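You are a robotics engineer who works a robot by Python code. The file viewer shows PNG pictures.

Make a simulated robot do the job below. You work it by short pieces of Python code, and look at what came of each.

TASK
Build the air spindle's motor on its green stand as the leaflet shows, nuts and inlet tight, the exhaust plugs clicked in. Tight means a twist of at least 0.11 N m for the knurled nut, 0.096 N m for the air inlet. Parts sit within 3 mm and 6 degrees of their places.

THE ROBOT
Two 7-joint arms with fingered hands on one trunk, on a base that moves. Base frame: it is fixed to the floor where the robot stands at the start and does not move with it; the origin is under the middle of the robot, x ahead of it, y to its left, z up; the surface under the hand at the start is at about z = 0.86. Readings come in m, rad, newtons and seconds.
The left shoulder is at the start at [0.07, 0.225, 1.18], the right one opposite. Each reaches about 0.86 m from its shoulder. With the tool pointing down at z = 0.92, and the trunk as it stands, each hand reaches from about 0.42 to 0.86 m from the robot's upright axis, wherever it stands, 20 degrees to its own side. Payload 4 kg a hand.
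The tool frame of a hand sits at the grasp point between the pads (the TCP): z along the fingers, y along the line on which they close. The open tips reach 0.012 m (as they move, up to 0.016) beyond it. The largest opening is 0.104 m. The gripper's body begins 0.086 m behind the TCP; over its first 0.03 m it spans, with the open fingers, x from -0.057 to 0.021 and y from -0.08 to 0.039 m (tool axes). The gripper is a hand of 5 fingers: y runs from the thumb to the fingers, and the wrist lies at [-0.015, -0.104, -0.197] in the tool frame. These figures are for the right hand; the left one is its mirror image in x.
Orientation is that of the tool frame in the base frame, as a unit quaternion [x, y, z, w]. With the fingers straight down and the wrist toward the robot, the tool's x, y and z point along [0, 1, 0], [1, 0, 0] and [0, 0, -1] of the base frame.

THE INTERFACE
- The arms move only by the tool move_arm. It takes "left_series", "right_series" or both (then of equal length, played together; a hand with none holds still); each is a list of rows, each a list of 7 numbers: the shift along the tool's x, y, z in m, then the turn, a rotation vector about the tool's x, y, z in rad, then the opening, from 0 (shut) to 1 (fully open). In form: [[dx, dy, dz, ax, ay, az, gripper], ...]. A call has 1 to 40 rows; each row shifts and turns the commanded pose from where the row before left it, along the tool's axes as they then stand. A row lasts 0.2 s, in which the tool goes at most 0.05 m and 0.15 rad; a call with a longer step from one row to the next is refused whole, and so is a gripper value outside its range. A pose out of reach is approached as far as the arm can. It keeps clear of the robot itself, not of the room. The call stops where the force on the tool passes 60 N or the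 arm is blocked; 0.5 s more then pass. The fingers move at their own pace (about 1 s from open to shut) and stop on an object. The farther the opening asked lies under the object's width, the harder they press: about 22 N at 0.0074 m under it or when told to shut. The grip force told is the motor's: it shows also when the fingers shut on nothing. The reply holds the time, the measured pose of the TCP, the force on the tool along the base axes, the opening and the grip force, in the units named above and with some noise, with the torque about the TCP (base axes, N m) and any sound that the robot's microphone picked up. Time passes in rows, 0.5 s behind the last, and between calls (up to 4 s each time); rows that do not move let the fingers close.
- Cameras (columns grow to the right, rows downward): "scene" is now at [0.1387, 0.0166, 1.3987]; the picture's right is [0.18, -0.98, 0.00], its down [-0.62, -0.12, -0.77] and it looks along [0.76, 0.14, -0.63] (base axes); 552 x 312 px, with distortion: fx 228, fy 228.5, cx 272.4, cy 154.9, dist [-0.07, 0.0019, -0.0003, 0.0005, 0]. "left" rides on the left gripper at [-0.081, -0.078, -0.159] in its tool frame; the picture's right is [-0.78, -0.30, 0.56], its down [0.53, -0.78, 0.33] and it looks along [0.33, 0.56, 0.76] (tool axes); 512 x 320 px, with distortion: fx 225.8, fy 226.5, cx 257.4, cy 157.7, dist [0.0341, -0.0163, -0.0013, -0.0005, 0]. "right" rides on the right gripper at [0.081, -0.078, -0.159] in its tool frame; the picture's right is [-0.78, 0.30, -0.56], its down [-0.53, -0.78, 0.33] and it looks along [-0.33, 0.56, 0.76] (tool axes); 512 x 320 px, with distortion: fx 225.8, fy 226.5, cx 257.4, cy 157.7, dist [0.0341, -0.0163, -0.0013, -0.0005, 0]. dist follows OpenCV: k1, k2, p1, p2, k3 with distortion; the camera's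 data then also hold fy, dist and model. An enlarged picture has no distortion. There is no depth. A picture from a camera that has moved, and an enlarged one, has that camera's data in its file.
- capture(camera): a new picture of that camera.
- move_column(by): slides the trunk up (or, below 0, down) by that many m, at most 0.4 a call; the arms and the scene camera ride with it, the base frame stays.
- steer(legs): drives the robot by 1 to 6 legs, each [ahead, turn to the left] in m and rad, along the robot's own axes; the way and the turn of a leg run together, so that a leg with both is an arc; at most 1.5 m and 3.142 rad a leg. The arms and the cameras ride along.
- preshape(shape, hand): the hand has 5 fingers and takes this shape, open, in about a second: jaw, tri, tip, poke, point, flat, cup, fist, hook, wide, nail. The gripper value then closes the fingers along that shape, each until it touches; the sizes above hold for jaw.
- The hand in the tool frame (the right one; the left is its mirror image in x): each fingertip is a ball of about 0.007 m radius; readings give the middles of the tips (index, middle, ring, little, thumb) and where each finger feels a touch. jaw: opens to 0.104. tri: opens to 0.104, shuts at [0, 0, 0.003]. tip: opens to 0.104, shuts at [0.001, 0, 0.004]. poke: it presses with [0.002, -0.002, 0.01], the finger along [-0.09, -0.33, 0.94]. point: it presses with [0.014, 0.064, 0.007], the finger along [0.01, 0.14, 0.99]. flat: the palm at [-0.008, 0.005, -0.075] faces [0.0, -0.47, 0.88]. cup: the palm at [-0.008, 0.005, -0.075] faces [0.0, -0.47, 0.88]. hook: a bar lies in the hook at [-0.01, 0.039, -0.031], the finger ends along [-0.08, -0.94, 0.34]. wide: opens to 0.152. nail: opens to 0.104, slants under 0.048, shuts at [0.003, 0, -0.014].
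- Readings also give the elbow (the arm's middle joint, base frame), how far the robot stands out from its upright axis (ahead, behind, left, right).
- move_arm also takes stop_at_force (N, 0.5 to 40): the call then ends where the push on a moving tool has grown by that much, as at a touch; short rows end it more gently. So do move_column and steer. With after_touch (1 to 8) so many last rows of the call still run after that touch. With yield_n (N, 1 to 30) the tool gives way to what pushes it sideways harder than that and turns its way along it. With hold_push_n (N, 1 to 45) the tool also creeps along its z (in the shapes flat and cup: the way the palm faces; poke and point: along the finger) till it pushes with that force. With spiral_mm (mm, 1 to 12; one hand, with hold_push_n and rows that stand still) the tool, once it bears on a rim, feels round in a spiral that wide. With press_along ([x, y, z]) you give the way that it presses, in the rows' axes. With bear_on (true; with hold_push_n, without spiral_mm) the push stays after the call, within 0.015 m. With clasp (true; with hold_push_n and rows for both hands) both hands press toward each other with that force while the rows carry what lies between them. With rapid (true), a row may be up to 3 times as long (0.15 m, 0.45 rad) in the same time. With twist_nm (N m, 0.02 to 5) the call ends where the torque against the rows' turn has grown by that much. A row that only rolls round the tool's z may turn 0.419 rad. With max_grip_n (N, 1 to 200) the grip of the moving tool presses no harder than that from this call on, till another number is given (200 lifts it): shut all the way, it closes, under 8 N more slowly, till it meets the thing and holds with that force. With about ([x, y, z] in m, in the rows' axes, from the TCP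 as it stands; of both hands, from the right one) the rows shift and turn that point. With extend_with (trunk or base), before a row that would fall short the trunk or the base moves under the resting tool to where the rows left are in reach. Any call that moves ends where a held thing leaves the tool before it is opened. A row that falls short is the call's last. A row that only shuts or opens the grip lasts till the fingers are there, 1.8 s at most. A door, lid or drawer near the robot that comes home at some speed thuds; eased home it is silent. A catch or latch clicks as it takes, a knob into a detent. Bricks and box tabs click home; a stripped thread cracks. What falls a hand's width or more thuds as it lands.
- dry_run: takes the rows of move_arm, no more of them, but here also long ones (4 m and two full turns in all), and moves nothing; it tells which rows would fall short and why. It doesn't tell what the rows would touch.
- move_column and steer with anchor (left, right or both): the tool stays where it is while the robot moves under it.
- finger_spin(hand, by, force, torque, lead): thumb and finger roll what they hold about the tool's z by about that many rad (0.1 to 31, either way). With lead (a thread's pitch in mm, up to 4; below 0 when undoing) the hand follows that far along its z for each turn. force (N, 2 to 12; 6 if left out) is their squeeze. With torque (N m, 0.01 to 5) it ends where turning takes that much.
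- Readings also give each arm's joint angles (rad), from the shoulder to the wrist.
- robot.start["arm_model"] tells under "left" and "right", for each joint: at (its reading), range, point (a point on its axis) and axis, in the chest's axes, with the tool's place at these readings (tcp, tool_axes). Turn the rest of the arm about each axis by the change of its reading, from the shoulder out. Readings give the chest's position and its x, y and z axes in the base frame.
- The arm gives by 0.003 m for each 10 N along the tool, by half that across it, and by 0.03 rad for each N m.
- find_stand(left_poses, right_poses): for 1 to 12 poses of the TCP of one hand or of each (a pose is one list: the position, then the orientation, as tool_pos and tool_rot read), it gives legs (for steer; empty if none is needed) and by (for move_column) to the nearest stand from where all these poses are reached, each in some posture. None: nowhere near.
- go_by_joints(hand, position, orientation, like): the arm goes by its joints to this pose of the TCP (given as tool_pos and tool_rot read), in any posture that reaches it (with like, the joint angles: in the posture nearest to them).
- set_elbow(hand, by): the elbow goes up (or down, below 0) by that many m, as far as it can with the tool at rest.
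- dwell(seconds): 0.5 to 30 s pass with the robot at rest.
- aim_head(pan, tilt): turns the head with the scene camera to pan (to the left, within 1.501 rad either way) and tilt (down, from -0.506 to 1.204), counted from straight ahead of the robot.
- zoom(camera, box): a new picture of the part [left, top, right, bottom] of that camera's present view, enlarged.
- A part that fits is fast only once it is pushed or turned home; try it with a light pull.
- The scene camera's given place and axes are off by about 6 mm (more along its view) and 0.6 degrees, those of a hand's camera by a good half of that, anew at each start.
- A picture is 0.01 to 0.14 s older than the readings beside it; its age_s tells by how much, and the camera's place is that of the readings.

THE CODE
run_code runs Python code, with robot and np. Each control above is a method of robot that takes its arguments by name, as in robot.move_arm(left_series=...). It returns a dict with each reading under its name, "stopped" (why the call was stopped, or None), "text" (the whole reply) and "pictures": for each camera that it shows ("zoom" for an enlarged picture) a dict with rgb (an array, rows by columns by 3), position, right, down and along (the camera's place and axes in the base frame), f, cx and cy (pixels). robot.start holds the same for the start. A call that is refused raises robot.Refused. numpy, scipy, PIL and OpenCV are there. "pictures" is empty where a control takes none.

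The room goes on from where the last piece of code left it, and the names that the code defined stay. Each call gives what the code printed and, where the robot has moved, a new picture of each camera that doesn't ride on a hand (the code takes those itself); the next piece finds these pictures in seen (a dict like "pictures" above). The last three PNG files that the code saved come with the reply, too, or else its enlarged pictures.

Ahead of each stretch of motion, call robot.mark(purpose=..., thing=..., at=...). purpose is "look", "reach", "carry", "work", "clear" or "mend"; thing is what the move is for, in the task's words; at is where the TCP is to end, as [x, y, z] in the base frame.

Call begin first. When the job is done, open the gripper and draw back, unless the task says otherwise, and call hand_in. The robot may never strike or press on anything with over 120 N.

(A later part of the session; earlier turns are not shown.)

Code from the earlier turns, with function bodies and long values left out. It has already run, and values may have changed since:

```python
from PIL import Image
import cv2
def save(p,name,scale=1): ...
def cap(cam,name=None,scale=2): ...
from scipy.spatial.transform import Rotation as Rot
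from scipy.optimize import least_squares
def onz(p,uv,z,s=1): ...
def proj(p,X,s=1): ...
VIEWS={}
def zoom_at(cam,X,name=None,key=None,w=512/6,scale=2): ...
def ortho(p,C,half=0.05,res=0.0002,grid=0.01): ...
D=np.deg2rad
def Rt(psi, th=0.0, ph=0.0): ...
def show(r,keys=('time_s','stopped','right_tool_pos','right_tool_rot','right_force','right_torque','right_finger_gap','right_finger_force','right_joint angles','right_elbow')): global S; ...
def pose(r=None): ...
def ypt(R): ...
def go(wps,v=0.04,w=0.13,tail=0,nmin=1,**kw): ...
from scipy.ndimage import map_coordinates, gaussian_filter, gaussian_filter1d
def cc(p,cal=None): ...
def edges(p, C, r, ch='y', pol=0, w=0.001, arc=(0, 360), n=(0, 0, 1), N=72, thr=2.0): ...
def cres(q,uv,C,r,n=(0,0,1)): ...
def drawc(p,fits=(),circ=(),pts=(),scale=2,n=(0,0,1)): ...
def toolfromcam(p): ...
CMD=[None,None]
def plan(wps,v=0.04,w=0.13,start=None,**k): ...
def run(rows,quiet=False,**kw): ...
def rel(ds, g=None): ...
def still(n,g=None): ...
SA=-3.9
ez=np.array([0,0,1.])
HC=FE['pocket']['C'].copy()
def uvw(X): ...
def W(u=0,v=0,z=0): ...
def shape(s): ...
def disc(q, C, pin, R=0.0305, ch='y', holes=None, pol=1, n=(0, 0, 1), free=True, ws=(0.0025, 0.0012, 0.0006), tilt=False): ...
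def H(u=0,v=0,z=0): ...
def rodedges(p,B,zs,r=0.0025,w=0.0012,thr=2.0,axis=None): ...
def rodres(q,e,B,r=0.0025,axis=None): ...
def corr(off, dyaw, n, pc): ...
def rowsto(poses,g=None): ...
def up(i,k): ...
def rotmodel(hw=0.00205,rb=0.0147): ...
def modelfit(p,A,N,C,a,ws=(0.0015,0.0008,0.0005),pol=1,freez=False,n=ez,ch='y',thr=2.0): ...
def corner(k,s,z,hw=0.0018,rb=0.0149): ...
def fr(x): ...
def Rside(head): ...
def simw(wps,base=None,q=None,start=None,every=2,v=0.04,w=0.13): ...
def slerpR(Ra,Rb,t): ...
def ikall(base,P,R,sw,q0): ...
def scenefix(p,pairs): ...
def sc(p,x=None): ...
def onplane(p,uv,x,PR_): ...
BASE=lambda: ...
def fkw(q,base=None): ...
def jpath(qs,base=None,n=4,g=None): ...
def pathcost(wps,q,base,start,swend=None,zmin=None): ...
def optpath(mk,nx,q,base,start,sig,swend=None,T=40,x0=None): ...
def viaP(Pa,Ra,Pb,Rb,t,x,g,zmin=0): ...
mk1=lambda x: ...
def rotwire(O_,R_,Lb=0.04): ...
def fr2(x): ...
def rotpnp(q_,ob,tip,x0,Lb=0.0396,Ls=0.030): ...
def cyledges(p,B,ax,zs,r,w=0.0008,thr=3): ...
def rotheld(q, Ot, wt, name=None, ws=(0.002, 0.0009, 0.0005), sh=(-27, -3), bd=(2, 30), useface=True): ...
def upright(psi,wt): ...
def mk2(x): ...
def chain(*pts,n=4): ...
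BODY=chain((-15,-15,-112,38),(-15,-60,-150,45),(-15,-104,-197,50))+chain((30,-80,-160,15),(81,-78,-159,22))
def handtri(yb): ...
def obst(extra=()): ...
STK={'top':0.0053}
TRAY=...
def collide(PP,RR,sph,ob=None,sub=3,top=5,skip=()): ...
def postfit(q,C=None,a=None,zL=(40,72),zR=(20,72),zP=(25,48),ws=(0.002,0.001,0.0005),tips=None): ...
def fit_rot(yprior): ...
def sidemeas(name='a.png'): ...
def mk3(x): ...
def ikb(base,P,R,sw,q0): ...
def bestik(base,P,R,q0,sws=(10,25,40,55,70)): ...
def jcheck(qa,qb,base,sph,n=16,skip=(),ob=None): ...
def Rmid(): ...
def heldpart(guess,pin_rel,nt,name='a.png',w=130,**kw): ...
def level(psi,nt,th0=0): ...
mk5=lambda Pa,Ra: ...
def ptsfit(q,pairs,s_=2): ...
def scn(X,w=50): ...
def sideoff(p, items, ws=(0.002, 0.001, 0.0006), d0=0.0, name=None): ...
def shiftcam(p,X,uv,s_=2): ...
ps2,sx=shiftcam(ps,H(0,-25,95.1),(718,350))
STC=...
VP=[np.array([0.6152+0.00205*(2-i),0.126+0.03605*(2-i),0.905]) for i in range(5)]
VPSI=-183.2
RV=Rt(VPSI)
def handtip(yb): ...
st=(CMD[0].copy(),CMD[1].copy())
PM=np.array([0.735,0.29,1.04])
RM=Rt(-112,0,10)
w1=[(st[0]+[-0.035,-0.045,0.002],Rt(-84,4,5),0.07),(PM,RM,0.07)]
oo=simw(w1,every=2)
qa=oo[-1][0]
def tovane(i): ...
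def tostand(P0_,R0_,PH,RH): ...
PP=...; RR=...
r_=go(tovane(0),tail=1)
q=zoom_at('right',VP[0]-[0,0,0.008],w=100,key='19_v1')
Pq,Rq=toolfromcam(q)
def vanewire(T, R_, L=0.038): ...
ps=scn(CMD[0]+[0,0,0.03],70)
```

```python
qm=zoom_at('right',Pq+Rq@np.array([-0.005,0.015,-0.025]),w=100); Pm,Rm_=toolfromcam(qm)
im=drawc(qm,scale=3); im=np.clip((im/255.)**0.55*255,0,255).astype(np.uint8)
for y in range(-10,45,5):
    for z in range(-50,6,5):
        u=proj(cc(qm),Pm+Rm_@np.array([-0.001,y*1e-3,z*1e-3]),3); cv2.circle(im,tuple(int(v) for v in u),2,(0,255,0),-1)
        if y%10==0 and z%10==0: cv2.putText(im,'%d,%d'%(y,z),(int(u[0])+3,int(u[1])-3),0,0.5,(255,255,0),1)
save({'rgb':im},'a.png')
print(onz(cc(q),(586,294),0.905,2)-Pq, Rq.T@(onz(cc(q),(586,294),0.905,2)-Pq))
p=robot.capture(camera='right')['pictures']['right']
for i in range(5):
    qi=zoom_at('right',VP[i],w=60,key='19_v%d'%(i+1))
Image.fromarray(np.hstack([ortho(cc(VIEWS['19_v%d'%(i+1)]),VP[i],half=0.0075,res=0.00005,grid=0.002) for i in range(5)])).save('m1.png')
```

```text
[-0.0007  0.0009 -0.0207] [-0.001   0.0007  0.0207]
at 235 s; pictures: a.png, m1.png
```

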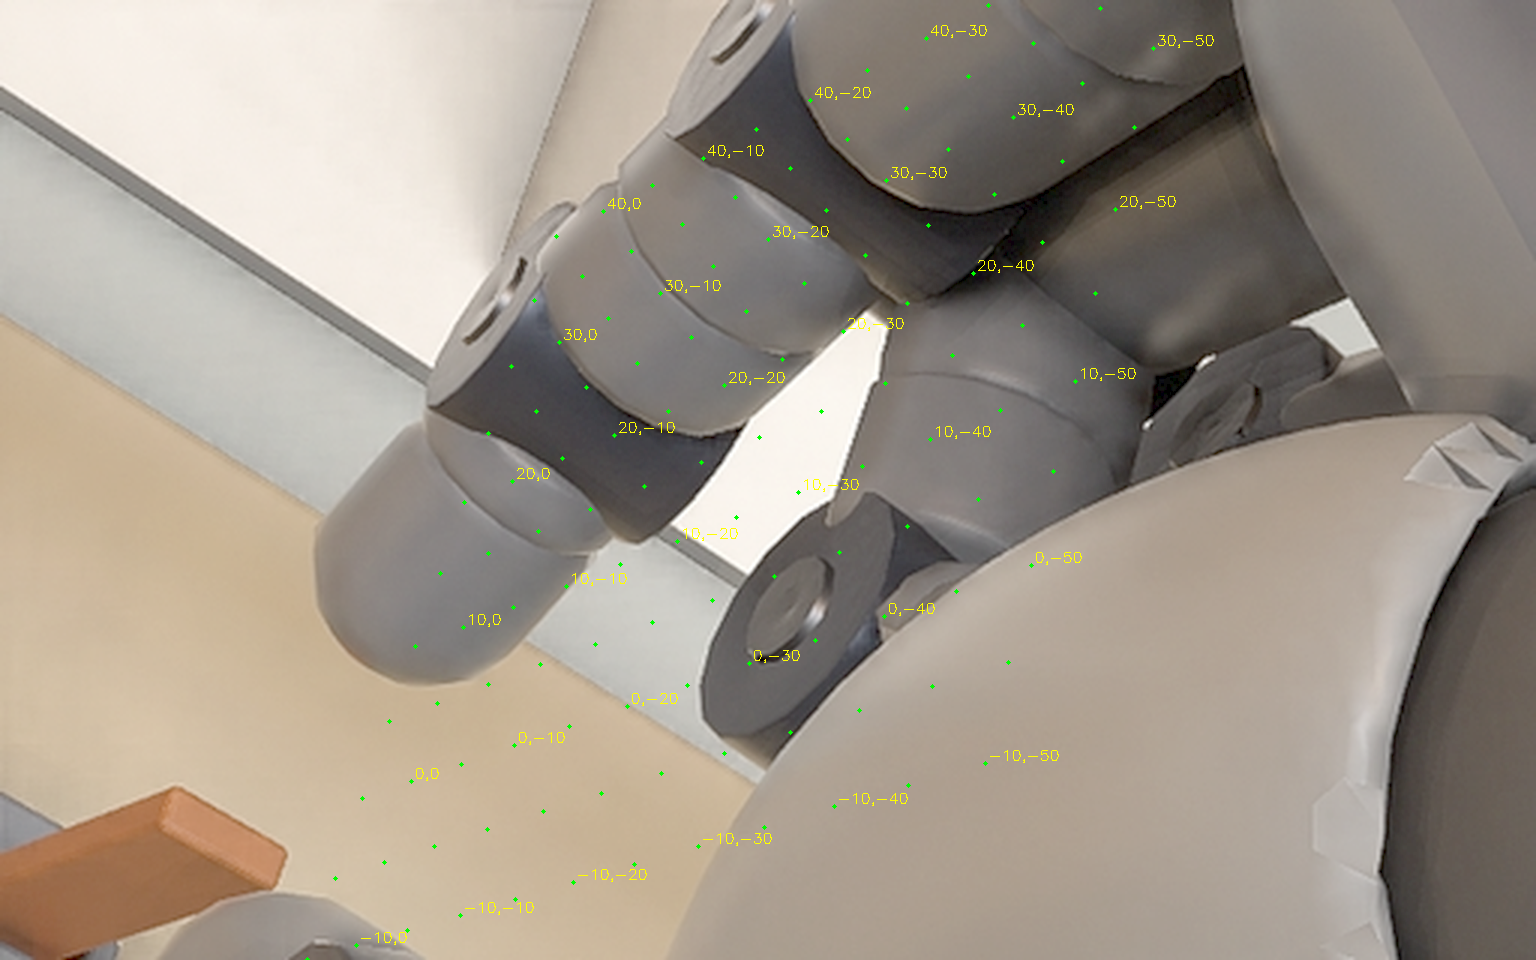

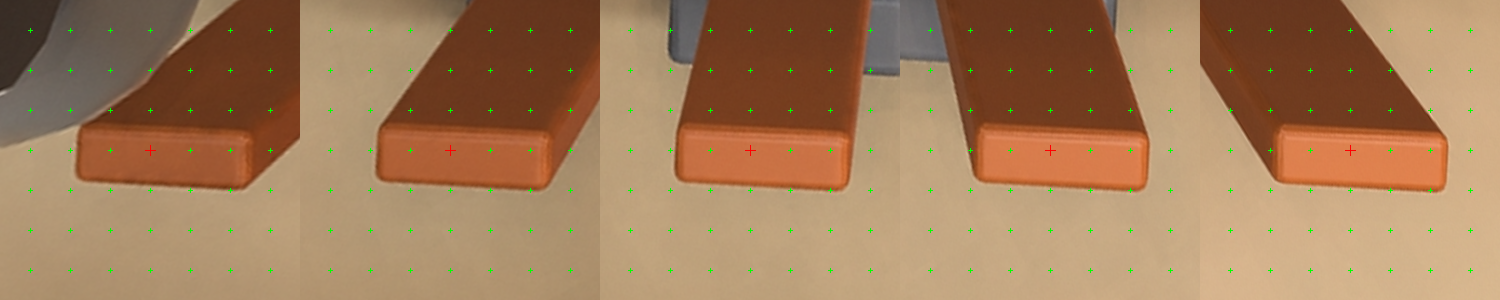

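```python
def trow(x,y,z,g): return [x*1e-3,y*1e-3,z*1e-3,0.,0.,0.,g/104]
r_=run([trow(-0.8,0.8,9,16),trow(-0.5,0.5,9,16),trow(0,0,3.8,16)]+still(1,0.0)+still(2,0.0),max_grip_n=5)
print(r_['right_fingertips'],r_.get('right_touch'))
q=zoom_at('right',VP[0]-[0,0,0.012],w=100); save(q,'a.png',2)
```

```text
time_s 237.7 | stopped None | right_tool_pos [0.6187, 0.1988, 0.9048] | right_force [0.5, -0.2, -0.7] | right_torque [-0.05, 0.02, 0.01] | right_finger_gap 0.0 | right_finger_force 5.0 | right_joint angles [0.862, 1.461, -1.644, 1.316, -1.0, 1.335, 0.518] | 
  >> right_mean force: [0.15, 0.04, 0.06]
  >> right_touch: [[0.001, 0.0007, 0.0036], -, -, -, [0.0014, -0.002, 0.0032]]
  >> right joints allow a turn about the tool's z of: [2.618, -2.793]
  >> stops so far: 1
  meas-cmd mm [ 0.4 -0.5 -0.2] deg [-0.05  0.   -0.05] ypt [176.68, 0.16, 0.0] swivel,clear (36.3, 0.092)
[[0.0018, 0.0063, 0.0035], [-0.0085, -0.0044, -0.0543], [-0.0245, -0.0066, -0.0618], [-0.0361, -0.0082, -0.0666], [0.0, -0.0068, 0.0032]] [[0.001, 0.0007, 0.0036], None, None, None, [0.0014, -0.002, 0.0032]]
at 238 s; pictures: scene, a.png
```

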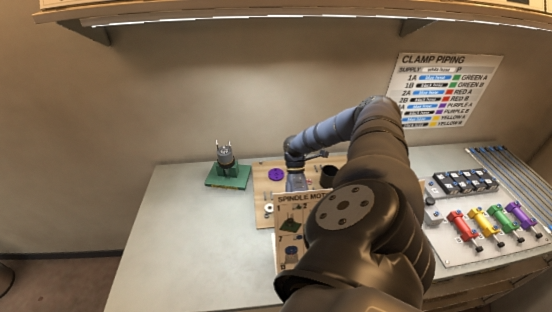

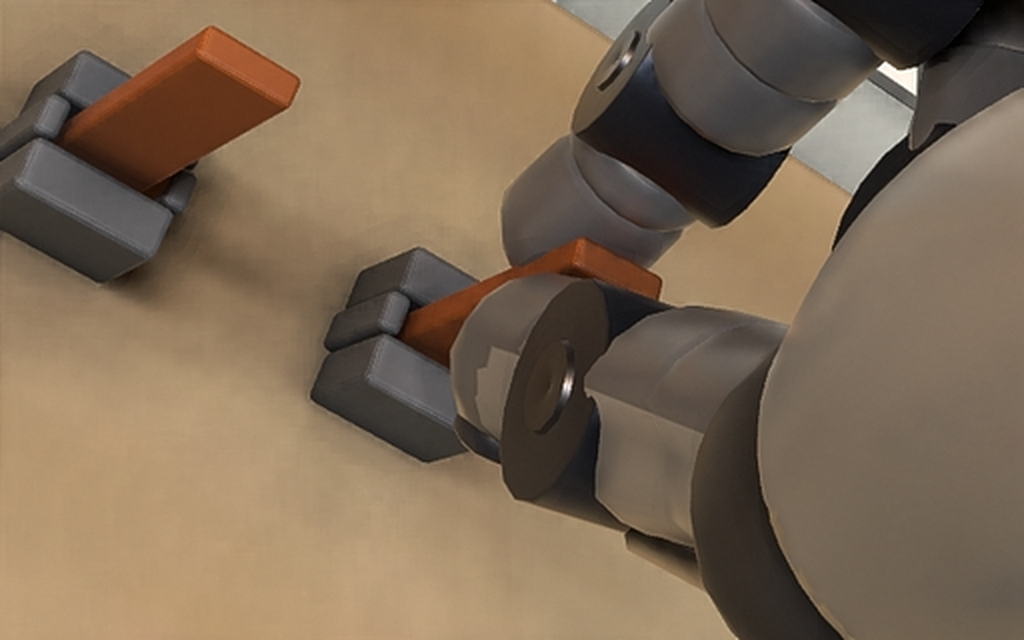

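```python
Pq,Rq=toolfromcam(q); print('corners in tool',[(Rq.T@(onz(cc(q),uv,0.905,2)-Pq)*1e3).round(2) for uv in[(581,238),(662,282),(570,265)]])
robot.mark(purpose='carry',thing='vane 1',at=[float(x) for x in H(4,-9.5,74)])
r_=run(rel([[0,0,z] for z in(0.003,0.006,0.008,0.008)],0.0)); print(r_['right_fingertips'],r_.get('right_touch'))
P,R=pose(); q=zoom_at('right',P+R@np.array([0,0,0.014]),w=85.4,key='vane_held'); Pq,Rq=toolfromcam(q)
im=drawc(q,scale=3,pts=vanewire(Pq+Rq@np.array([0,-0.0005,-0.001]),Rq)); save({'rgb':np.clip((im/255.)**0.7*255,0,255).astype(np.uint8)},'a.png')
```

```text
corners in tool [array([ 3.52,  2.18, -1.17]), array([-4.97,  2.61, -1.19]), array([ 3.65, -0.44, -1.16])]
time_s 239.0 | stopped None | right_tool_pos [0.6183, 0.1997, 0.9307] | right_force [0.4, 0.1, 0.6] | right_torque [0.0, 0.0, 0.01] | right_finger_gap 0.0 | right_finger_force 5.0 | right_joint angles [0.892, 1.515, -1.613, 1.384, -1.023, 1.377, 0.56] | 
  >> right_touch: [[0.0013, 0.0009, 0.0035], -, -, -, [0.0012, -0.0023, 0.0028]]
  >> right joints allow a turn about the tool's z of: [4.712, -2.793]
  >> stops so far: 1
  meas-cmd mm [0.  0.4 0.7] deg [-0.13 -0.08 -0.05] ypt [176.68, 0.24, 0.09] swivel,clear (33.4, 0.102)
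[[0.0018, 0.0063, 0.0035], [-0.0089, -0.0026, -0.0563], [-0.0251, -0.0053, -0.063], [-0.0359, -0.006, -0.069], [0.0, -0.0068, 0.0032]] [[0.0013, 0.0009, 0.0035], None, None, None, [0.0012, -0.0023, 0.0028]]
at 239 s; pictures: scene, a.png
```

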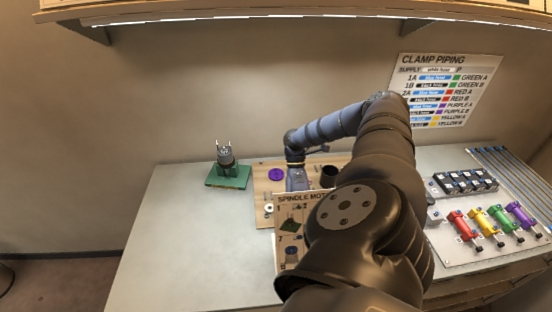

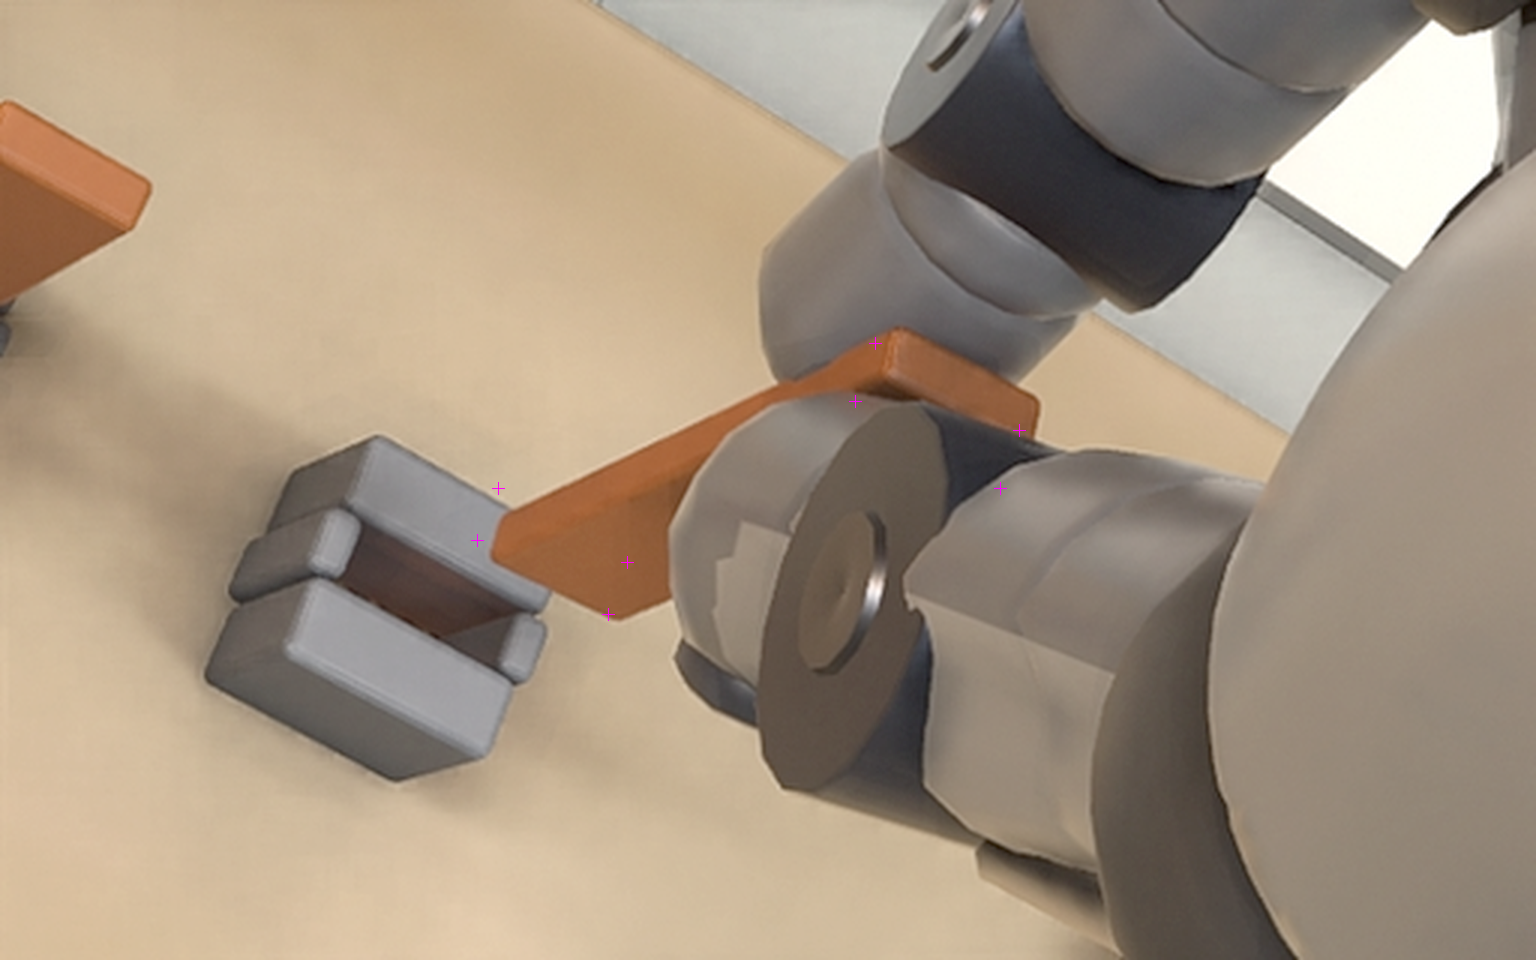

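```python
VW,VTk=0.00435,0.00152
def orange(p):
    rgb=np.asarray(p['rgb']).astype(float); return (rgb[...,0]-rgb[...,1])/(rgb.sum(2)/3+25)*150
def vane_edges_model(L):
    # (corner a, corner b, from, to) in the vane frame: x width, y normal, z down; rounded edges taken 0.12 mm in
    w,t=VW-0.00008,VTk-0.00008; c=lambda sx,sy,z:np.array([sx*w,sy*t,z])
    return [(c(1,1,0),c(1,1,L),0.03,0.95,24),(c(1,1,L),c(1,-1,L),0.2,0.8,5),(c(1,-1,L),c(-1,-1,L),0.12,0.88,10),(c(-1,-1,0),c(-1,-1,L),0.88,0.97,4),(c(1,1,0),c(-1,1,0),0.12,0.88,10),(c(-1,1,0),c(-1,-1,0),0.2,0.6,3)]
def vanefit(q,x0,L,ws=(14,6,3),ypr=0.0,name=None,zpr=None,use=(0,1,2,3,4,5)):
    # x: top centre in tool (m), rotation vector
    Pq,Rq=toolfromcam(q); qq=cc(q); im=gaussian_filter(orange(q),0.7); x=np.array(x0,float); M=[m for i,m in enumerate(vane_edges_model(L)) if i in use]
    def wp(x,pts): return Pq+(x[:3]+np.array(pts)@Rot.from_rotvec(x[3:6]).as_matrix().T)@Rq.T
    for w in ws:
        ob=[]; cen=proj(qq,wp(x,[[0,0,L/2]]))
        for j,(a,b,t0,t1,n) in enumerate(M):
            A,B=proj(qq,wp(x,[a,b])); d=(B-A)/np.linalg.norm(B-A); nn=np.array([-d[1],d[0]]); nn*=np.sign(nn@(A-cen))
            for t in np.linspace(t0,t1,n):
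                s=np.linspace(-w,w,8*w+1); pts=A+(B-A)*t+s[:,None]*nn
                if pts.min()<1 or pts[:,0].max()>im.shape[1]-2 or pts[:,1].max()>im.shape[0]-2: continue
                g=-np.gradient(map_coordinates(im,[pts[:,1],pts[:,0]],order=3,prefilter=False))*4; i=int(np.argmax(g))
                if 0<i<len(s)-1 and g[i]>3: ob.append((j,pts[i]))
        def f(x,pr=True):
            E=[proj(qq,wp(x,[m[0],m[1]])) for m in M]; r_=[np.cross((E[j][1]-E[j][0])/np.linalg.norm(E[j][1]-E[j][0]),u-E[j][0]) for j,u in ob]
            pin=x[:3]+Rot.from_rotvec(x[3:6]).apply([0,0,0.0035-x[2]])
            return np.r_[r_,(pin[1]-ypr)/0.0003 if zpr is None else (x[2]-zpr)/0.0001,x[3]/0.05,x[4]/0.03,x[5]/0.1] if pr else np.array(r_)
        x=least_squares(f,x,x_scale=[1e-3]*3+[0.03]*3,loss='cauchy',f_scale=0.6).x
    r_=f(x,False); Rv=Rot.from_rotvec(x[3:6]).as_matrix()
    out={'x':x,'tip':x[:3]+Rv[:,2]*L,'R':Rv,'uv':np.array([u for (_,u),e in zip(ob,r_) if abs(e)<1]),'cnt':[sum(1 for (j,_),e in zip(ob,r_) if j==k and abs(e)<1) for k in range(len(M))],'rms':float(np.sqrt(np.mean(np.minimum(r_**2,1)))),'Pq':Pq,'Rq':Rq}
    if name: save({'rgb':drawc(q,[out],pts=list(wp(x,[[sx*VW,sy*VTk,z] for z in(0,L) for sx,sy in((1,1),(1,-1),(-1,-1),(-1,1))])))},name)
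    return out
for L in(0.037,0.038,0.039,0.040):
    o=vanefit(q,[0,0,-0.003,0,0,0],L,name='a.png'); print(L,(o['x'][:3]*1e3).round(2),np.rad2deg(o['x'][3:]).round(1),'tip',(o['tip']*1e3).round(2),o['cnt'],round(o['rms'],2))
```

```text
0.037 [-3.1   3.54  2.91] [ 5.4  2.2 -5.3] tip [-1.86 -0.02 39.72] [20, 5, 10, 4, 10, 3] 0.41
0.038 [-3.18  3.62  3.12] [ 4.7  1.4 -4.8] tip [-2.4   0.48 40.98] [22, 5, 10, 4, 10, 3] 0.39
0.039 [-3.38  3.83  3.52] [ 4.1  0.7 -4.5] tip [-3.    1.04 42.42] [23, 5, 10, 4, 10, 3] 0.37
0.04 [-3.54  4.    3.88] [ 3.5  0.1 -4.1] tip [-3.57  1.59 43.81] [22, 5, 10, 4, 10, 3] 0.36
at 239 s; pictures: a.png
```

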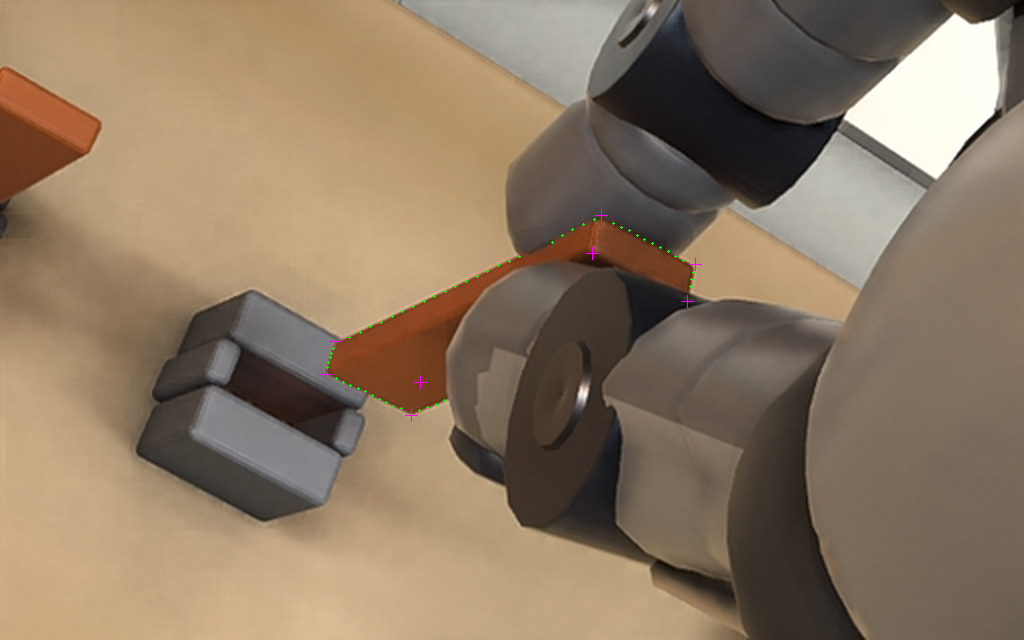

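```python
def vanefit(q,x0,L,ws=(14,6,3),ypr=0.0,name=None,zpr=None,use=(0,1,2,3,4,5),rpr=(0.05,0.02,0.1)):
    Pq,Rq=toolfromcam(q); qq=cc(q); im=gaussian_filter(orange(q),0.7); x=np.r_[np.array(x0,float)[:6],0.]; M=[m for i,m in enumerate(vane_edges_model(L)) if i in use]
    def wp(x,pts): return Pq+(x[:3]+np.array(pts)@Rot.from_rotvec(x[3:6]).as_matrix().T)@Rq.T
    for w in ws:
        ob=[]; cen=proj(qq,wp(x,[[0,0,L/2]])); sg=[]
        for j,(a,b,t0,t1,n) in enumerate(M):
            A,B=proj(qq,wp(x,[a,b])); d=(B-A)/np.linalg.norm(B-A); nn=np.array([-d[1],d[0]]); sg.append(np.sign(nn@(A-cen))); nn*=sg[-1]
            for t in np.linspace(t0,t1,n):
                s=np.linspace(-w,w,8*w+1); pts=A+(B-A)*t+s[:,None]*nn
                if pts.min()<1 or pts[:,0].max()>im.shape[1]-2 or pts[:,1].max()>im.shape[0]-2: continue
                g=-np.gradient(map_coordinates(im,[pts[:,1],pts[:,0]],order=3,prefilter=False))*4; i=int(np.argmax(g))
                if 0<i<len(s)-1 and g[i]>3: ob.append((j,pts[i]))
        J=np.array([j for j,_ in ob]); U=np.array([u for _,u in ob]); sg=np.array(sg)
        def f(x,pr=True):
            E=proj(qq,wp(x,[p_ for m in M for p_ in m[:2]])).reshape(-1,2,2); d=E[:,1]-E[:,0]; d/=np.linalg.norm(d,axis=1)[:,None]; v=U-E[J,0]
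            r_=(d[J,0]*v[:,1]-d[J,1]*v[:,0])*sg[J]-x[6]
            if not pr: return r_
            pin=x[:3]+Rot.from_rotvec(x[3:6]).apply([0,0,0.0035-x[2]])
            return np.r_[np.sign(r_)*np.sqrt(0.5*np.log1p(r_**2/0.5)+1e-12),(pin[1]-ypr)/0.00005 if zpr is None else (x[2]-zpr)/0.00003,x[3:6]/np.array(rpr),x[6]/2]
        x=least_squares(f,x,x_scale=[1e-3]*3+[0.03]*3+[1]).x
    r_=f(x,False); Rv=Rot.from_rotvec(x[3:6]).as_matrix()
    out={'x':x,'tip':x[:3]+Rv[:,2]*L,'R':Rv,'uv':U[np.abs(r_)<1],'cnt':[int(((J==k)&(np.abs(r_)<1)).sum()) for k in range(len(M))],'rms':float(np.sqrt(np.mean(np.minimum(r_**2,1)))),'Pq':Pq,'Rq':Rq}
    if name: save({'rgb':drawc(q,[out],pts=list(wp(x,[[sx*VW,sy*VTk,z] for z in(0,L) for sx,sy in((1,1),(1,-1),(-1,-1),(-1,1))])))},name)
    return out
def vshow(o): print('top',(o['x'][:3]*1e3).round(2),'rot',np.rad2deg(o['x'][3:6]).round(1),'edge',round(o['x'][6],2),'tip',(o['tip']*1e3).round(2),o['cnt'],round(o['rms'],2))
for yp in(0.0,0.0007):
  for L in(0.037,0.038,0.0395):
    o=vanefit(q,[0,0,-0.003,0,0,0],L,ypr=yp); print(yp,L,end=' '); vshow(o)
```

```text
0.0 0.037 top [ 0.09  0.57 -3.21] rot [ 4.9  1.2 -4.2] edge -1.41 tip [ 0.76 -2.6  33.65] [22, 5, 10, 4, 10, 3] 0.26
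0.0 0.038 top [ 0.17  0.49 -3.36] rot [ 4.1  0.5 -3.9] edge -1.45 tip [ 0.4  -2.25 34.54] [21, 5, 10, 4, 10, 3] 0.25
0.0 0.0395 top [ 0.28  0.38 -3.56] rot [ 3.1 -0.5 -3.3] edge -1.52 tip [-0.14 -1.74 35.88] [21, 5, 10, 4, 10, 3] 0.25
0.0007 0.037 top [-0.55  1.18 -1.97] rot [ 5.   1.4 -4.5] edge -1.13 tip [ 0.23 -2.07 34.88] [22, 5, 10, 4, 10, 3] 0.31
0.0007 0.038 top [-0.5   1.12 -2.08] rot [ 4.3  0.7 -4. ] edge -1.2 tip [-0.15 -1.72 35.81] [22, 5, 10, 4, 10, 3] 0.28
0.0007 0.0395 top [-0.39  1.02 -2.25] rot [ 3.2 -0.3 -3.3] edge -1.28 tip [-0.69 -1.2  37.18] [21, 5, 10, 4, 10, 3] 0.24
at 239 s; pictures: none, as the robot has not moved
```

```python
VL=0.039; ov=vanefit(q,[0,0,-0.003,0,0,0],VL,ypr=0.0003); vshow(ov)
def vanepose(phi,inward,ov,r_,z):
    # tool pose that hangs the vane plumb over the slot at stand angle phi, its lower end z mm above the housing
    Rw=Rt(SA+phi+(90 if inward else -90)); R=Rw@ov['R'].T
    X=H(r_*np.cos(D(phi)),r_*np.sin(D(phi)),z); return X-R@ov['tip'],R
def tostand(P0_,R0_,PH,RH,lift=False):
    psiH=ypt(RH)[0]; top=PH.copy(); top[2]=HC[2]+0.113
    return [(P0_+[0.018,0.018,0.05],Rt(-162,0,4),0),(np.array([0.735,0.5*(P0_[1]+0.42),1.045]),Rt(-95,0,8),0),(H(-50,-10,124),Rt(psiH-15,0,2),0),(top+W(-6,0,3),RH,0),(PH,RH,0)]
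VSP=np.vstack([handtip(6.5),[[0,0,z,0.0045] for z in(0.015,0.025,0.033)]])
PH,RH=vanepose(-67,True,ov,11.2,54); print(PH,ypt(RH))
w3=tostand(CMD[0],CMD[1],PH,RH); print(pathcost(w3,np.array(S['right_joint angles']),BASE(),(CMD[0].copy(),CMD[1].copy()))[1])
rows,PP,RR=plan(w3); TRAY.pop('v1'); print(collide(PP,RR,VSP,top=4)); print(np.round([uvw(p-HC)*1e3 for p in PP[-6:]],1))
```

```text
top [-0.03  0.69 -2.93] rot [ 3.5 -0.2 -3.4] edge -1.39 tip [-0.22 -1.67 36.  ] [21, 5, 10, 4, 10, 3] 0.25
[0.8511 0.433  1.054 ] (np.float64(2.02), np.float64(0.27), np.float64(-3.47))
{'n': 27, 'mg': np.float64(0.17), 'elb': np.float64(-0.05), 'clr': np.float64(0.09), 'err': np.float64(0.0), 'wall': np.float64(0.047), 'sw': 7, 'q': array([ 1.29,  1.24, -1.53,  1.42, -2.33,  1.04, -1.84])}
[('rodR', np.float64(2.3), 27, [0.0, -12.0, -6.0]), ('housing', np.float64(7.3), 27, [0.0, 0.0, 33.0]), ('pin', np.float64(15.5), 27, [0.0, 0.0, 33.0]), ('rodL', np.float64(21.5), 27, [3.0, 14.0, -9.0])]
[[-62.3 -20.3 122.5]
 [-55.9 -12.9 123.7]
 [-45.   -9.3 123.8]
 [-19.6  -9.7 121.1]
 [ -0.2 -10.4 112.5]
 [  3.9 -10.4  90. ]]
at 239 s; pictures: none, as the robot has not moved
```

```python
def carryvane(PH,RH):
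    w3=tostand(CMD[0],CMD[1],PH,RH); top=PH.copy(); top[2]=HC[2]+0.113
    w3=w3[:3]+[(top,RH,0)]; rows,PP,RR=plan(w3); dz=top[2]-PH[2]
    rows+=[[float(x) for x in RH.T@np.array([0,0,-dz*f_])]+[0.,0.,0.,0.] for f_ in(0.2,0.45,0.35,0)]
    inf=pathcost(w3,np.array(S['right_joint angles']),BASE(),(CMD[0].copy(),CMD[1].copy()))[1]; assert inf['mg']>0.08 and inf['clr']>0.05 and inf['err']<0.002 and inf['elb']<0.01,inf
    return run(rows)
r_=carryvane(PH,RH); print(r_['right_fingertips'],r_.get('right_touch'))
q=zoom_at('right',H(2,-6,62),w=100); ov=vanefit(q,ov['x'],VL,ypr=0.0003,name='a.png'); vshow(ov)
ps=sc(scn(H(0,0,70),40),sx); save(ps,'b.png',2)
```

```text
time_s 245.6 | stopped None | right_tool_pos [0.8508, 0.4337, 1.0529] | right_force [0.4, -0.5, 0.1] | right_torque [0.0, -0.01, -0.04] | right_finger_gap 0.0 | right_finger_force 4.7 | right_joint angles [1.339, 1.232, -1.597, 1.419, -2.318, 1.031, -1.82] | 
  >> right_touch: [[0.0012, 0.0007, 0.0032], -, -, -, [0.0013, -0.0012, 0.0038]]
  >> right joints allow a turn about the tool's z of: [1.571, -0.698]
  >> stops so far: 1
  meas-cmd mm [-0.3  0.7 -1.1] deg [-0.16 -0.1  -0.25] ypt [1.78, 0.11, -3.57] swivel,clear (8.2, 0.14)
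[[0.0018, 0.0063, 0.0035], [-0.0089, -0.0026, -0.0563], [-0.0251, -0.0052, -0.0637], [-0.0359, -0.006, -0.069], [0.0005, -0.0082, 0.0031]] [[0.0012, 0.0007, 0.0032], None, None, None, [0.0013, -0.0012, 0.0038]]
top [-0.11  0.66 -2.18] rot [ 3.6  0.3 -2.3] edge -1.17 tip [ 0.02 -1.79 36.74] [22, 5, 6, 4, 10, 3] 0.38
at 246 s; pictures: scene, a.png, b.png
```

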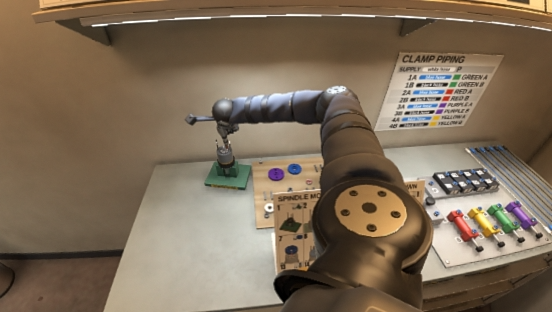

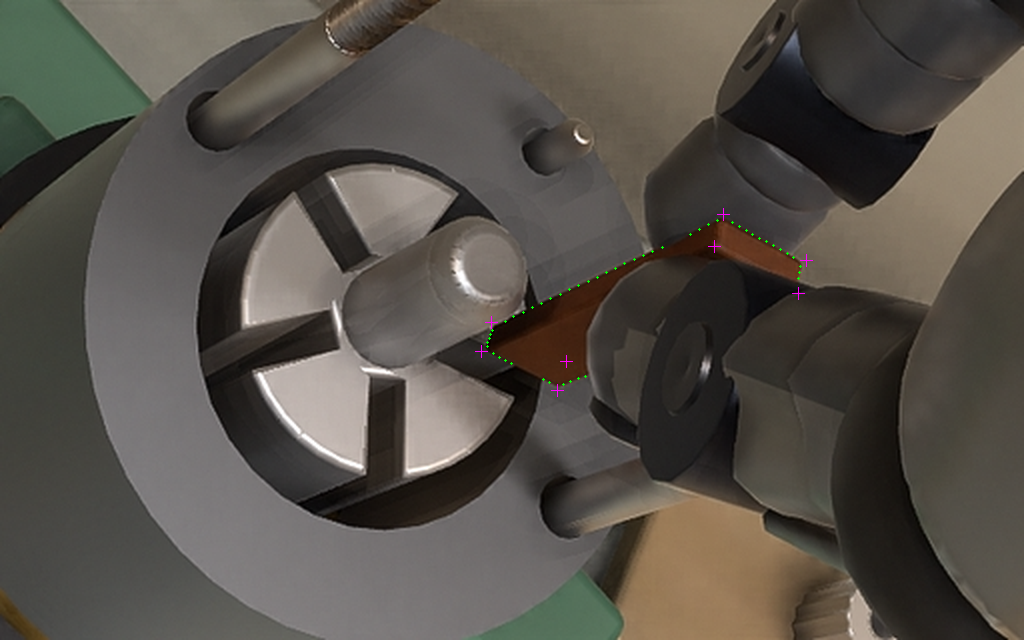

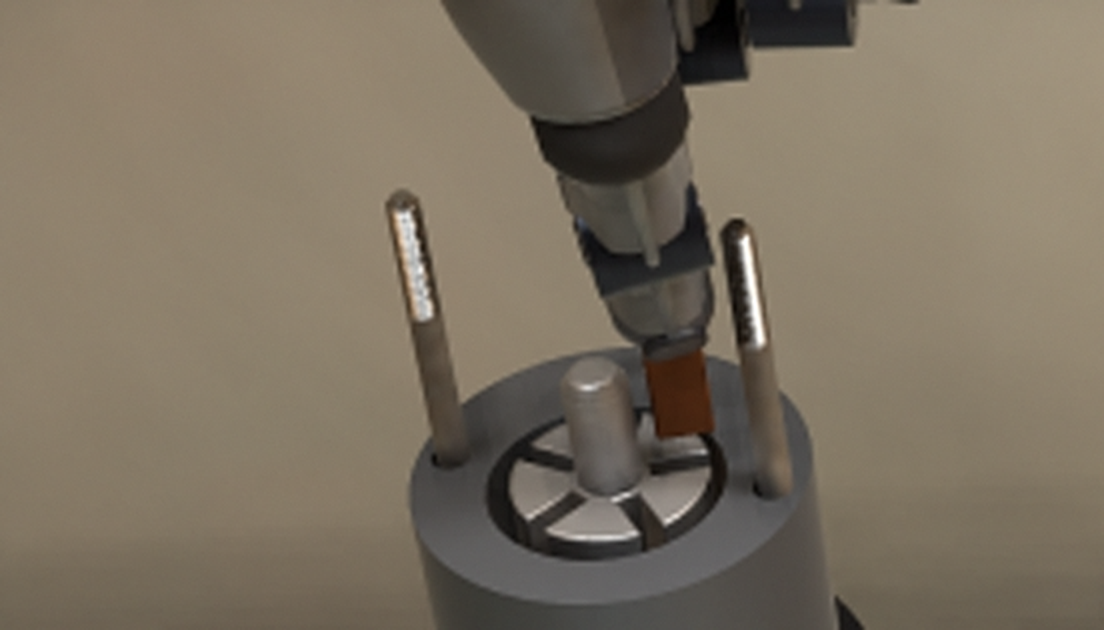

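```python
ZR=0.0452
def scenecal(p,x0):
    x=np.array(x0,float); circ=[(H(-2.3,0,45.3),0.01788,1),(H(0,0,45.3),0.030,0)]
    for w in(0.002,0.001,0.0006):
        pc=sc(p,x); E=[edges(pc,c,r_,'y',pol,w,N=90,thr=1.5) for c,r_,pol in circ]; Er=[rodedges(pc,H(0,v_),np.arange(52,74,1.0)*1e-3,0.0025,w,1.5) for v_ in(25,-25)]
        def f(x):
            pc=sc(p,x); return np.concatenate([cres(pc,e,c,r_) for e,(c,r_,_) in zip(E,circ) if len(e)]+[rodres(pc,e,H(0,v_)) for e,v_ in zip(Er,(25,-25))]+[(x-x0)*100])
        s=least_squares(f,x,x_scale=1e-3,loss='cauchy',f_scale=0.4); x=s.x
    return x,float(np.median(np.abs(s.fun)))
def handcal(q):
    fs=disc(q,HC,SA,holes=STC,ws=(0.003,0.0015,0.0007,0.0005)); return fs
def slotfit(q,C,a0):
    A_,N_=rotmodel(0.0021,0.0146); best=None
    for da in(0,-8,8,-16,16):
        f=modelfit(q,A_,N_,C+ez*ZR,SA+a0+da)
        if best is None or f['n']>best['n']+3: best=f
    return best
def vane2(ov,phi,name=True,L=None):
    L=L or VL; Xt=H(11*np.cos(D(phi)),11*np.sin(D(phi)),55)
    q=zoom_at('right',(Xt+H(0,0,55))/2,w=100); fs=handcal(q); fr_=slotfit(q,fs['C'],phi)
    o=vanefit(q,ov['x'],L,ypr=0.0003); Pq,Rq=o['Pq'],o['Rq']; sh=HC-fs['C']      # shift that takes this picture into the stand frame
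    tip=Pq+Rq@o['tip']+sh; Rw=Rq@o['R']; cam=cc(q)['position']+sh; ry=(tip-cam)/np.linalg.norm(tip-cam)
    p=scn(H(0,0,65),38); xs,e=scenecal(p,sx); ps=sc(p,xs); im=gaussian_filter(orange(ps),0.8)
    sy=np.sign((np.array(ps['position'])-tip)@Rw[:,1]); sxx=np.sign((np.array(ps['position'])-tip)@Rw[:,0])
    def segs(t):
        c=lambda a,b,z:proj(ps,tip+ry*t+Rw@np.array([a*(VW-0.0002),b*(VTk-0.0002),-z]))
        return [(c(1,sy,0),c(-1,sy,0),0.2,0.8),(c(sxx,-sy,0.002),c(sxx,-sy,0.009),0,1),(c(-sxx,sy,0.002),c(-sxx,sy,0.009),0,1)],proj(ps,tip+ry*t-Rw[:,2]*0.005)
    t=0.; UV=[]
    for w in(10,4):
        SG,cen=segs(t); ob=[]; NN=[]
        for j,(A,B,t0,t1) in enumerate(SG):
            d=(B-A)/np.linalg.norm(B-A); nn=np.array([-d[1],d[0]]); nn*=np.sign(nn@(A-cen)); NN.append(nn)
            for u in np.linspace(t0,t1,8):
                s=np.linspace(-w,w,8*w+1); pts=A+(B-A)*u+s[:,None]*nn; g=-np.gradient(map_coordinates(im,[pts[:,1],pts[:,0]],order=3,prefilter=False))*4; i=int(np.argmax(g))
                if 0<i<len(s)-1 and g[i]>3: ob.append((j,pts[i]))
        def f(x):
            SG,_=segs(x[0]); return np.array([(u-SG[j][0])@NN[j]-x[1] for j,u in ob]+[x[1]])
        s=least_squares(f,[t,0],x_scale=[1e-3,1],loss='cauchy',f_scale=0.7); t=s.x[0]
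    per=[round(float(np.median([r_ for (j,_),r_ in zip(ob,s.fun) if j==k] or [np.nan])),2) for k in range(3)]
    a=fr_['a']-fs['pin']; a=a+72*np.round((phi-a)/72); er=W(np.cos(D(a)),np.sin(D(a)))*1e3; et=np.cross(ez,er); RC=fr_['C']+sh
    out={}
    for k,X in(('hand',tip),('both',tip+ry*t)): out[k]=np.array([(X-RC)@er,(X-RC)@et,X[2]-HC[2]-ZR])*1e3
    wx=Rw[:,0]*np.sign(Rw[:,0]@er)
    out.update(phi=a,er=er,et=et,yaw=np.rad2deg(np.arctan2(wx@et,wx@er)),lean=np.rad2deg([-Rw[:,2]@er,-Rw[:,2]@et]),o=o,t=t,RC=RC,up=-Rw[:,2],tip_tool=o['tip']+Rq.T@ry*t)
    print('slot %.1f (n %d)'%(a,fr_['n']),'rotor off',(uvw(RC-HC)[:2]*1e3).round(2),'| rad,tan,gap: hand',out['hand'].round(2),'both',out['both'].round(2),'yaw %.1f'%out['yaw'],'lean',out['lean'].round(1),'| t %.1f'%(t*1e3),per,len(ob),'e %.2f'%e,fs['cnt'],o['cnt'])
    if name:
        A=drawc(q,[fs,fr_,o]); B=drawc(ps,[{'uv':np.array([u for _,u in ob]).reshape(-1,2)}],circ=[(H(-2.3,0,45.3),0.01788),(H(0,0,45.3),0.03)])
        save({'rgb':np.hstack([A[:630],B[:630,250:850]])},'a.png')
    return out
for i in range(2): m=vane2(ov,-67)
```

```text
slot -66.1 (n 58) rotor off [-0.36  0.55] | rad,tan,gap: hand [12.27 -0.59  6.02] both [12.14 -0.72  6.3 ] yaw -2.1 lean [0.5 0. ] | t -0.3 [-1.1, 0.27, 0.04] 24 e 0.38 [86, 28, 31, 36, 63] [22, 5, 8, 4, 10, 3]
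slot -66.2 (n 57) rotor off [-0.35  0.55] | rad,tan,gap: hand [12.28 -0.6   6.01] both [12.14 -0.73  6.31] yaw -2.0 lean [0.4 0. ] | t -0.4 [-0.92, 0.33, 0.07] 24 e 0.40 [86, 27, 31, 34, 64] [23, 5, 7, 4, 10, 3]
at 246 s; pictures: a.png
```

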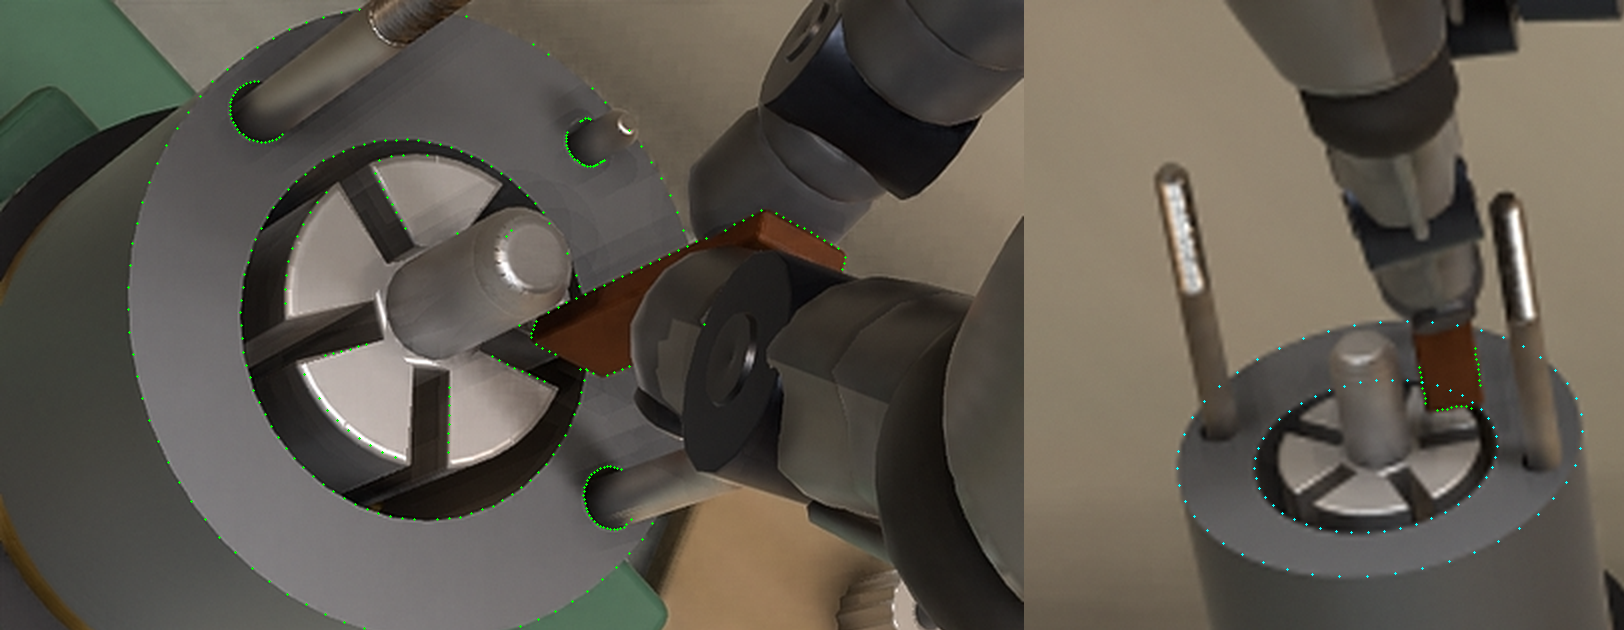

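```python
def vanecorr(m,dz,rad=11.2,k=1.0,fr=(0.6,1.0),rot=True):
    P,R=CMD; pc=m['tip_tool']; X=P+R@pc
    Q=Rot.from_rotvec([0,0,D(-m['yaw'])]).as_matrix()@Rot.align_vectors([ez],[m['up']])[0].as_matrix() if rot else np.eye(3)
    R2=Q@R; X2=X-k*((m['both'][0]-rad)*m['er']+m['both'][1]*m['et'])*1e-3
    return [(X2-R2@pc-ez*dz*1e-3*f_,R2) for f_ in fr]
r_=run(rowsto(vanecorr(m,4.5)))
ov=m['o']; m=vane2(ov,-66)
```

```text
time_s 246.2 | stopped None | right_tool_pos [0.8532, 0.4348, 1.0485] | right_force [-0.7, 0.2, 0.2] | right_torque [0.0, 0.01, 0.02] | right_finger_gap 0.0 | right_finger_force 5.0 | right_joint angles [1.333, 1.227, -1.599, 1.405, -2.309, 1.004, -1.859] | 
  >> right_touch: [[0.0011, 0.0014, 0.004], -, -, -, [0.0008, -0.0015, 0.0041]]
  >> right joints allow a turn about the tool's z of: [1.571, -0.698]
  >> stops so far: 1
  meas-cmd mm [ 1.7  0.3 -0.6] deg [-0.08  0.18 -0.13] ypt [3.82, -0.27, -3.4] swivel,clear (8.5, 0.139)
slot -66.2 (n 61) rotor off [-0.34  0.53] | rad,tan,gap: hand [10.72  0.71  2.16] both [10.5   0.49  2.67] yaw -0.4 lean [-0.3  0.2] | t -0.6 [-0.27, -0.04, 0.48] 24 e 0.36 [82, 27, 31, 34, 54] [16, 0, 9, 4, 10, 3]
at 246 s; pictures: scene, a.png
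```

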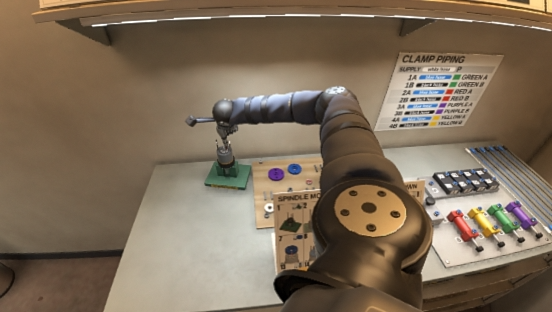

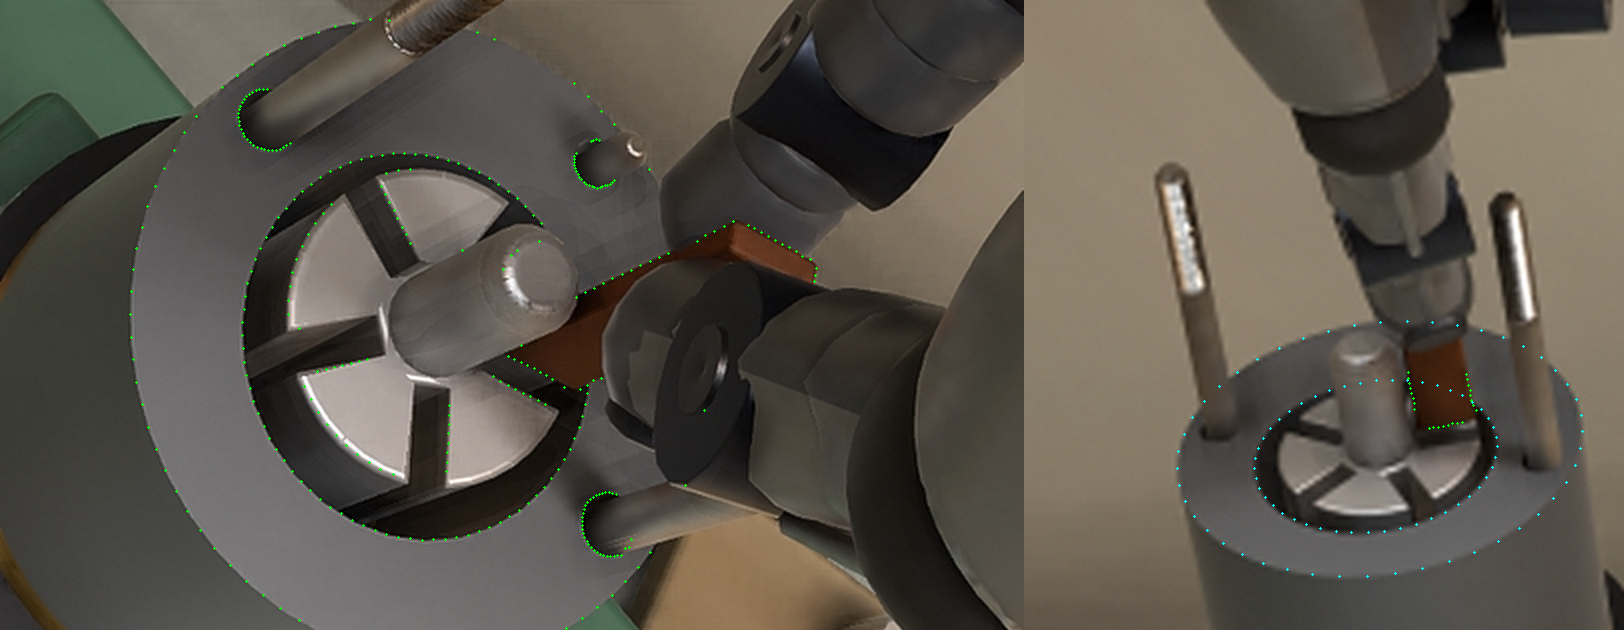

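```python
dz=m['both'][2]+10
r_=run(rowsto(vanecorr(m,dz,rad=11.0,k=0.9,fr=np.array([0.6,2,3.5,5.5,8,10.5,dz])/dz,rot=False)),stop_at_force=2.5); print(r_['right_fingertips'],r_.get('right_touch'))
q=zoom_at('right',H(2,-6,55),w=100); ps=sc(scn(H(0,0,65),38),sx)
save({'rgb':np.hstack([drawc(q)[:630],drawc(ps)[:630,250:850]])},'a.png')
```

```text
time_s 248.0 | stopped None | right_tool_pos [0.8518, 0.4348, 1.0351] | right_force [0.1, 0.3, -0.3] | right_torque [0.02, 0.05, 0.0] | right_finger_gap 0.0 | right_finger_force 4.8 | right_joint angles [1.309, 1.22, -1.606, 1.398, -2.327, 0.983, -1.834] | 
  >> right_touch: [[0.0005, 0.0008, 0.0043], -, -, -, [0.0013, -0.0022, 0.0033]]
  >> right joints allow a turn about the tool's z of: [1.571, -0.698]
  >> stops so far: 1
  meas-cmd mm [ 0.7  0.8 -1.4] deg [-0.08  0.18 -0.13] ypt [3.82, -0.27, -3.4] swivel,clear (9.5, 0.135)
[[0.0018, 0.0063, 0.0035], [-0.0089, -0.0026, -0.0563], [-0.0251, -0.0052, -0.0637], [-0.0359, -0.006, -0.069], [0.0005, -0.0082, 0.0031]] [[0.0005, 0.0008, 0.0043], None, None, None, [0.0013, -0.0022, 0.0033]]
at 248 s; pictures: scene, a.png
```

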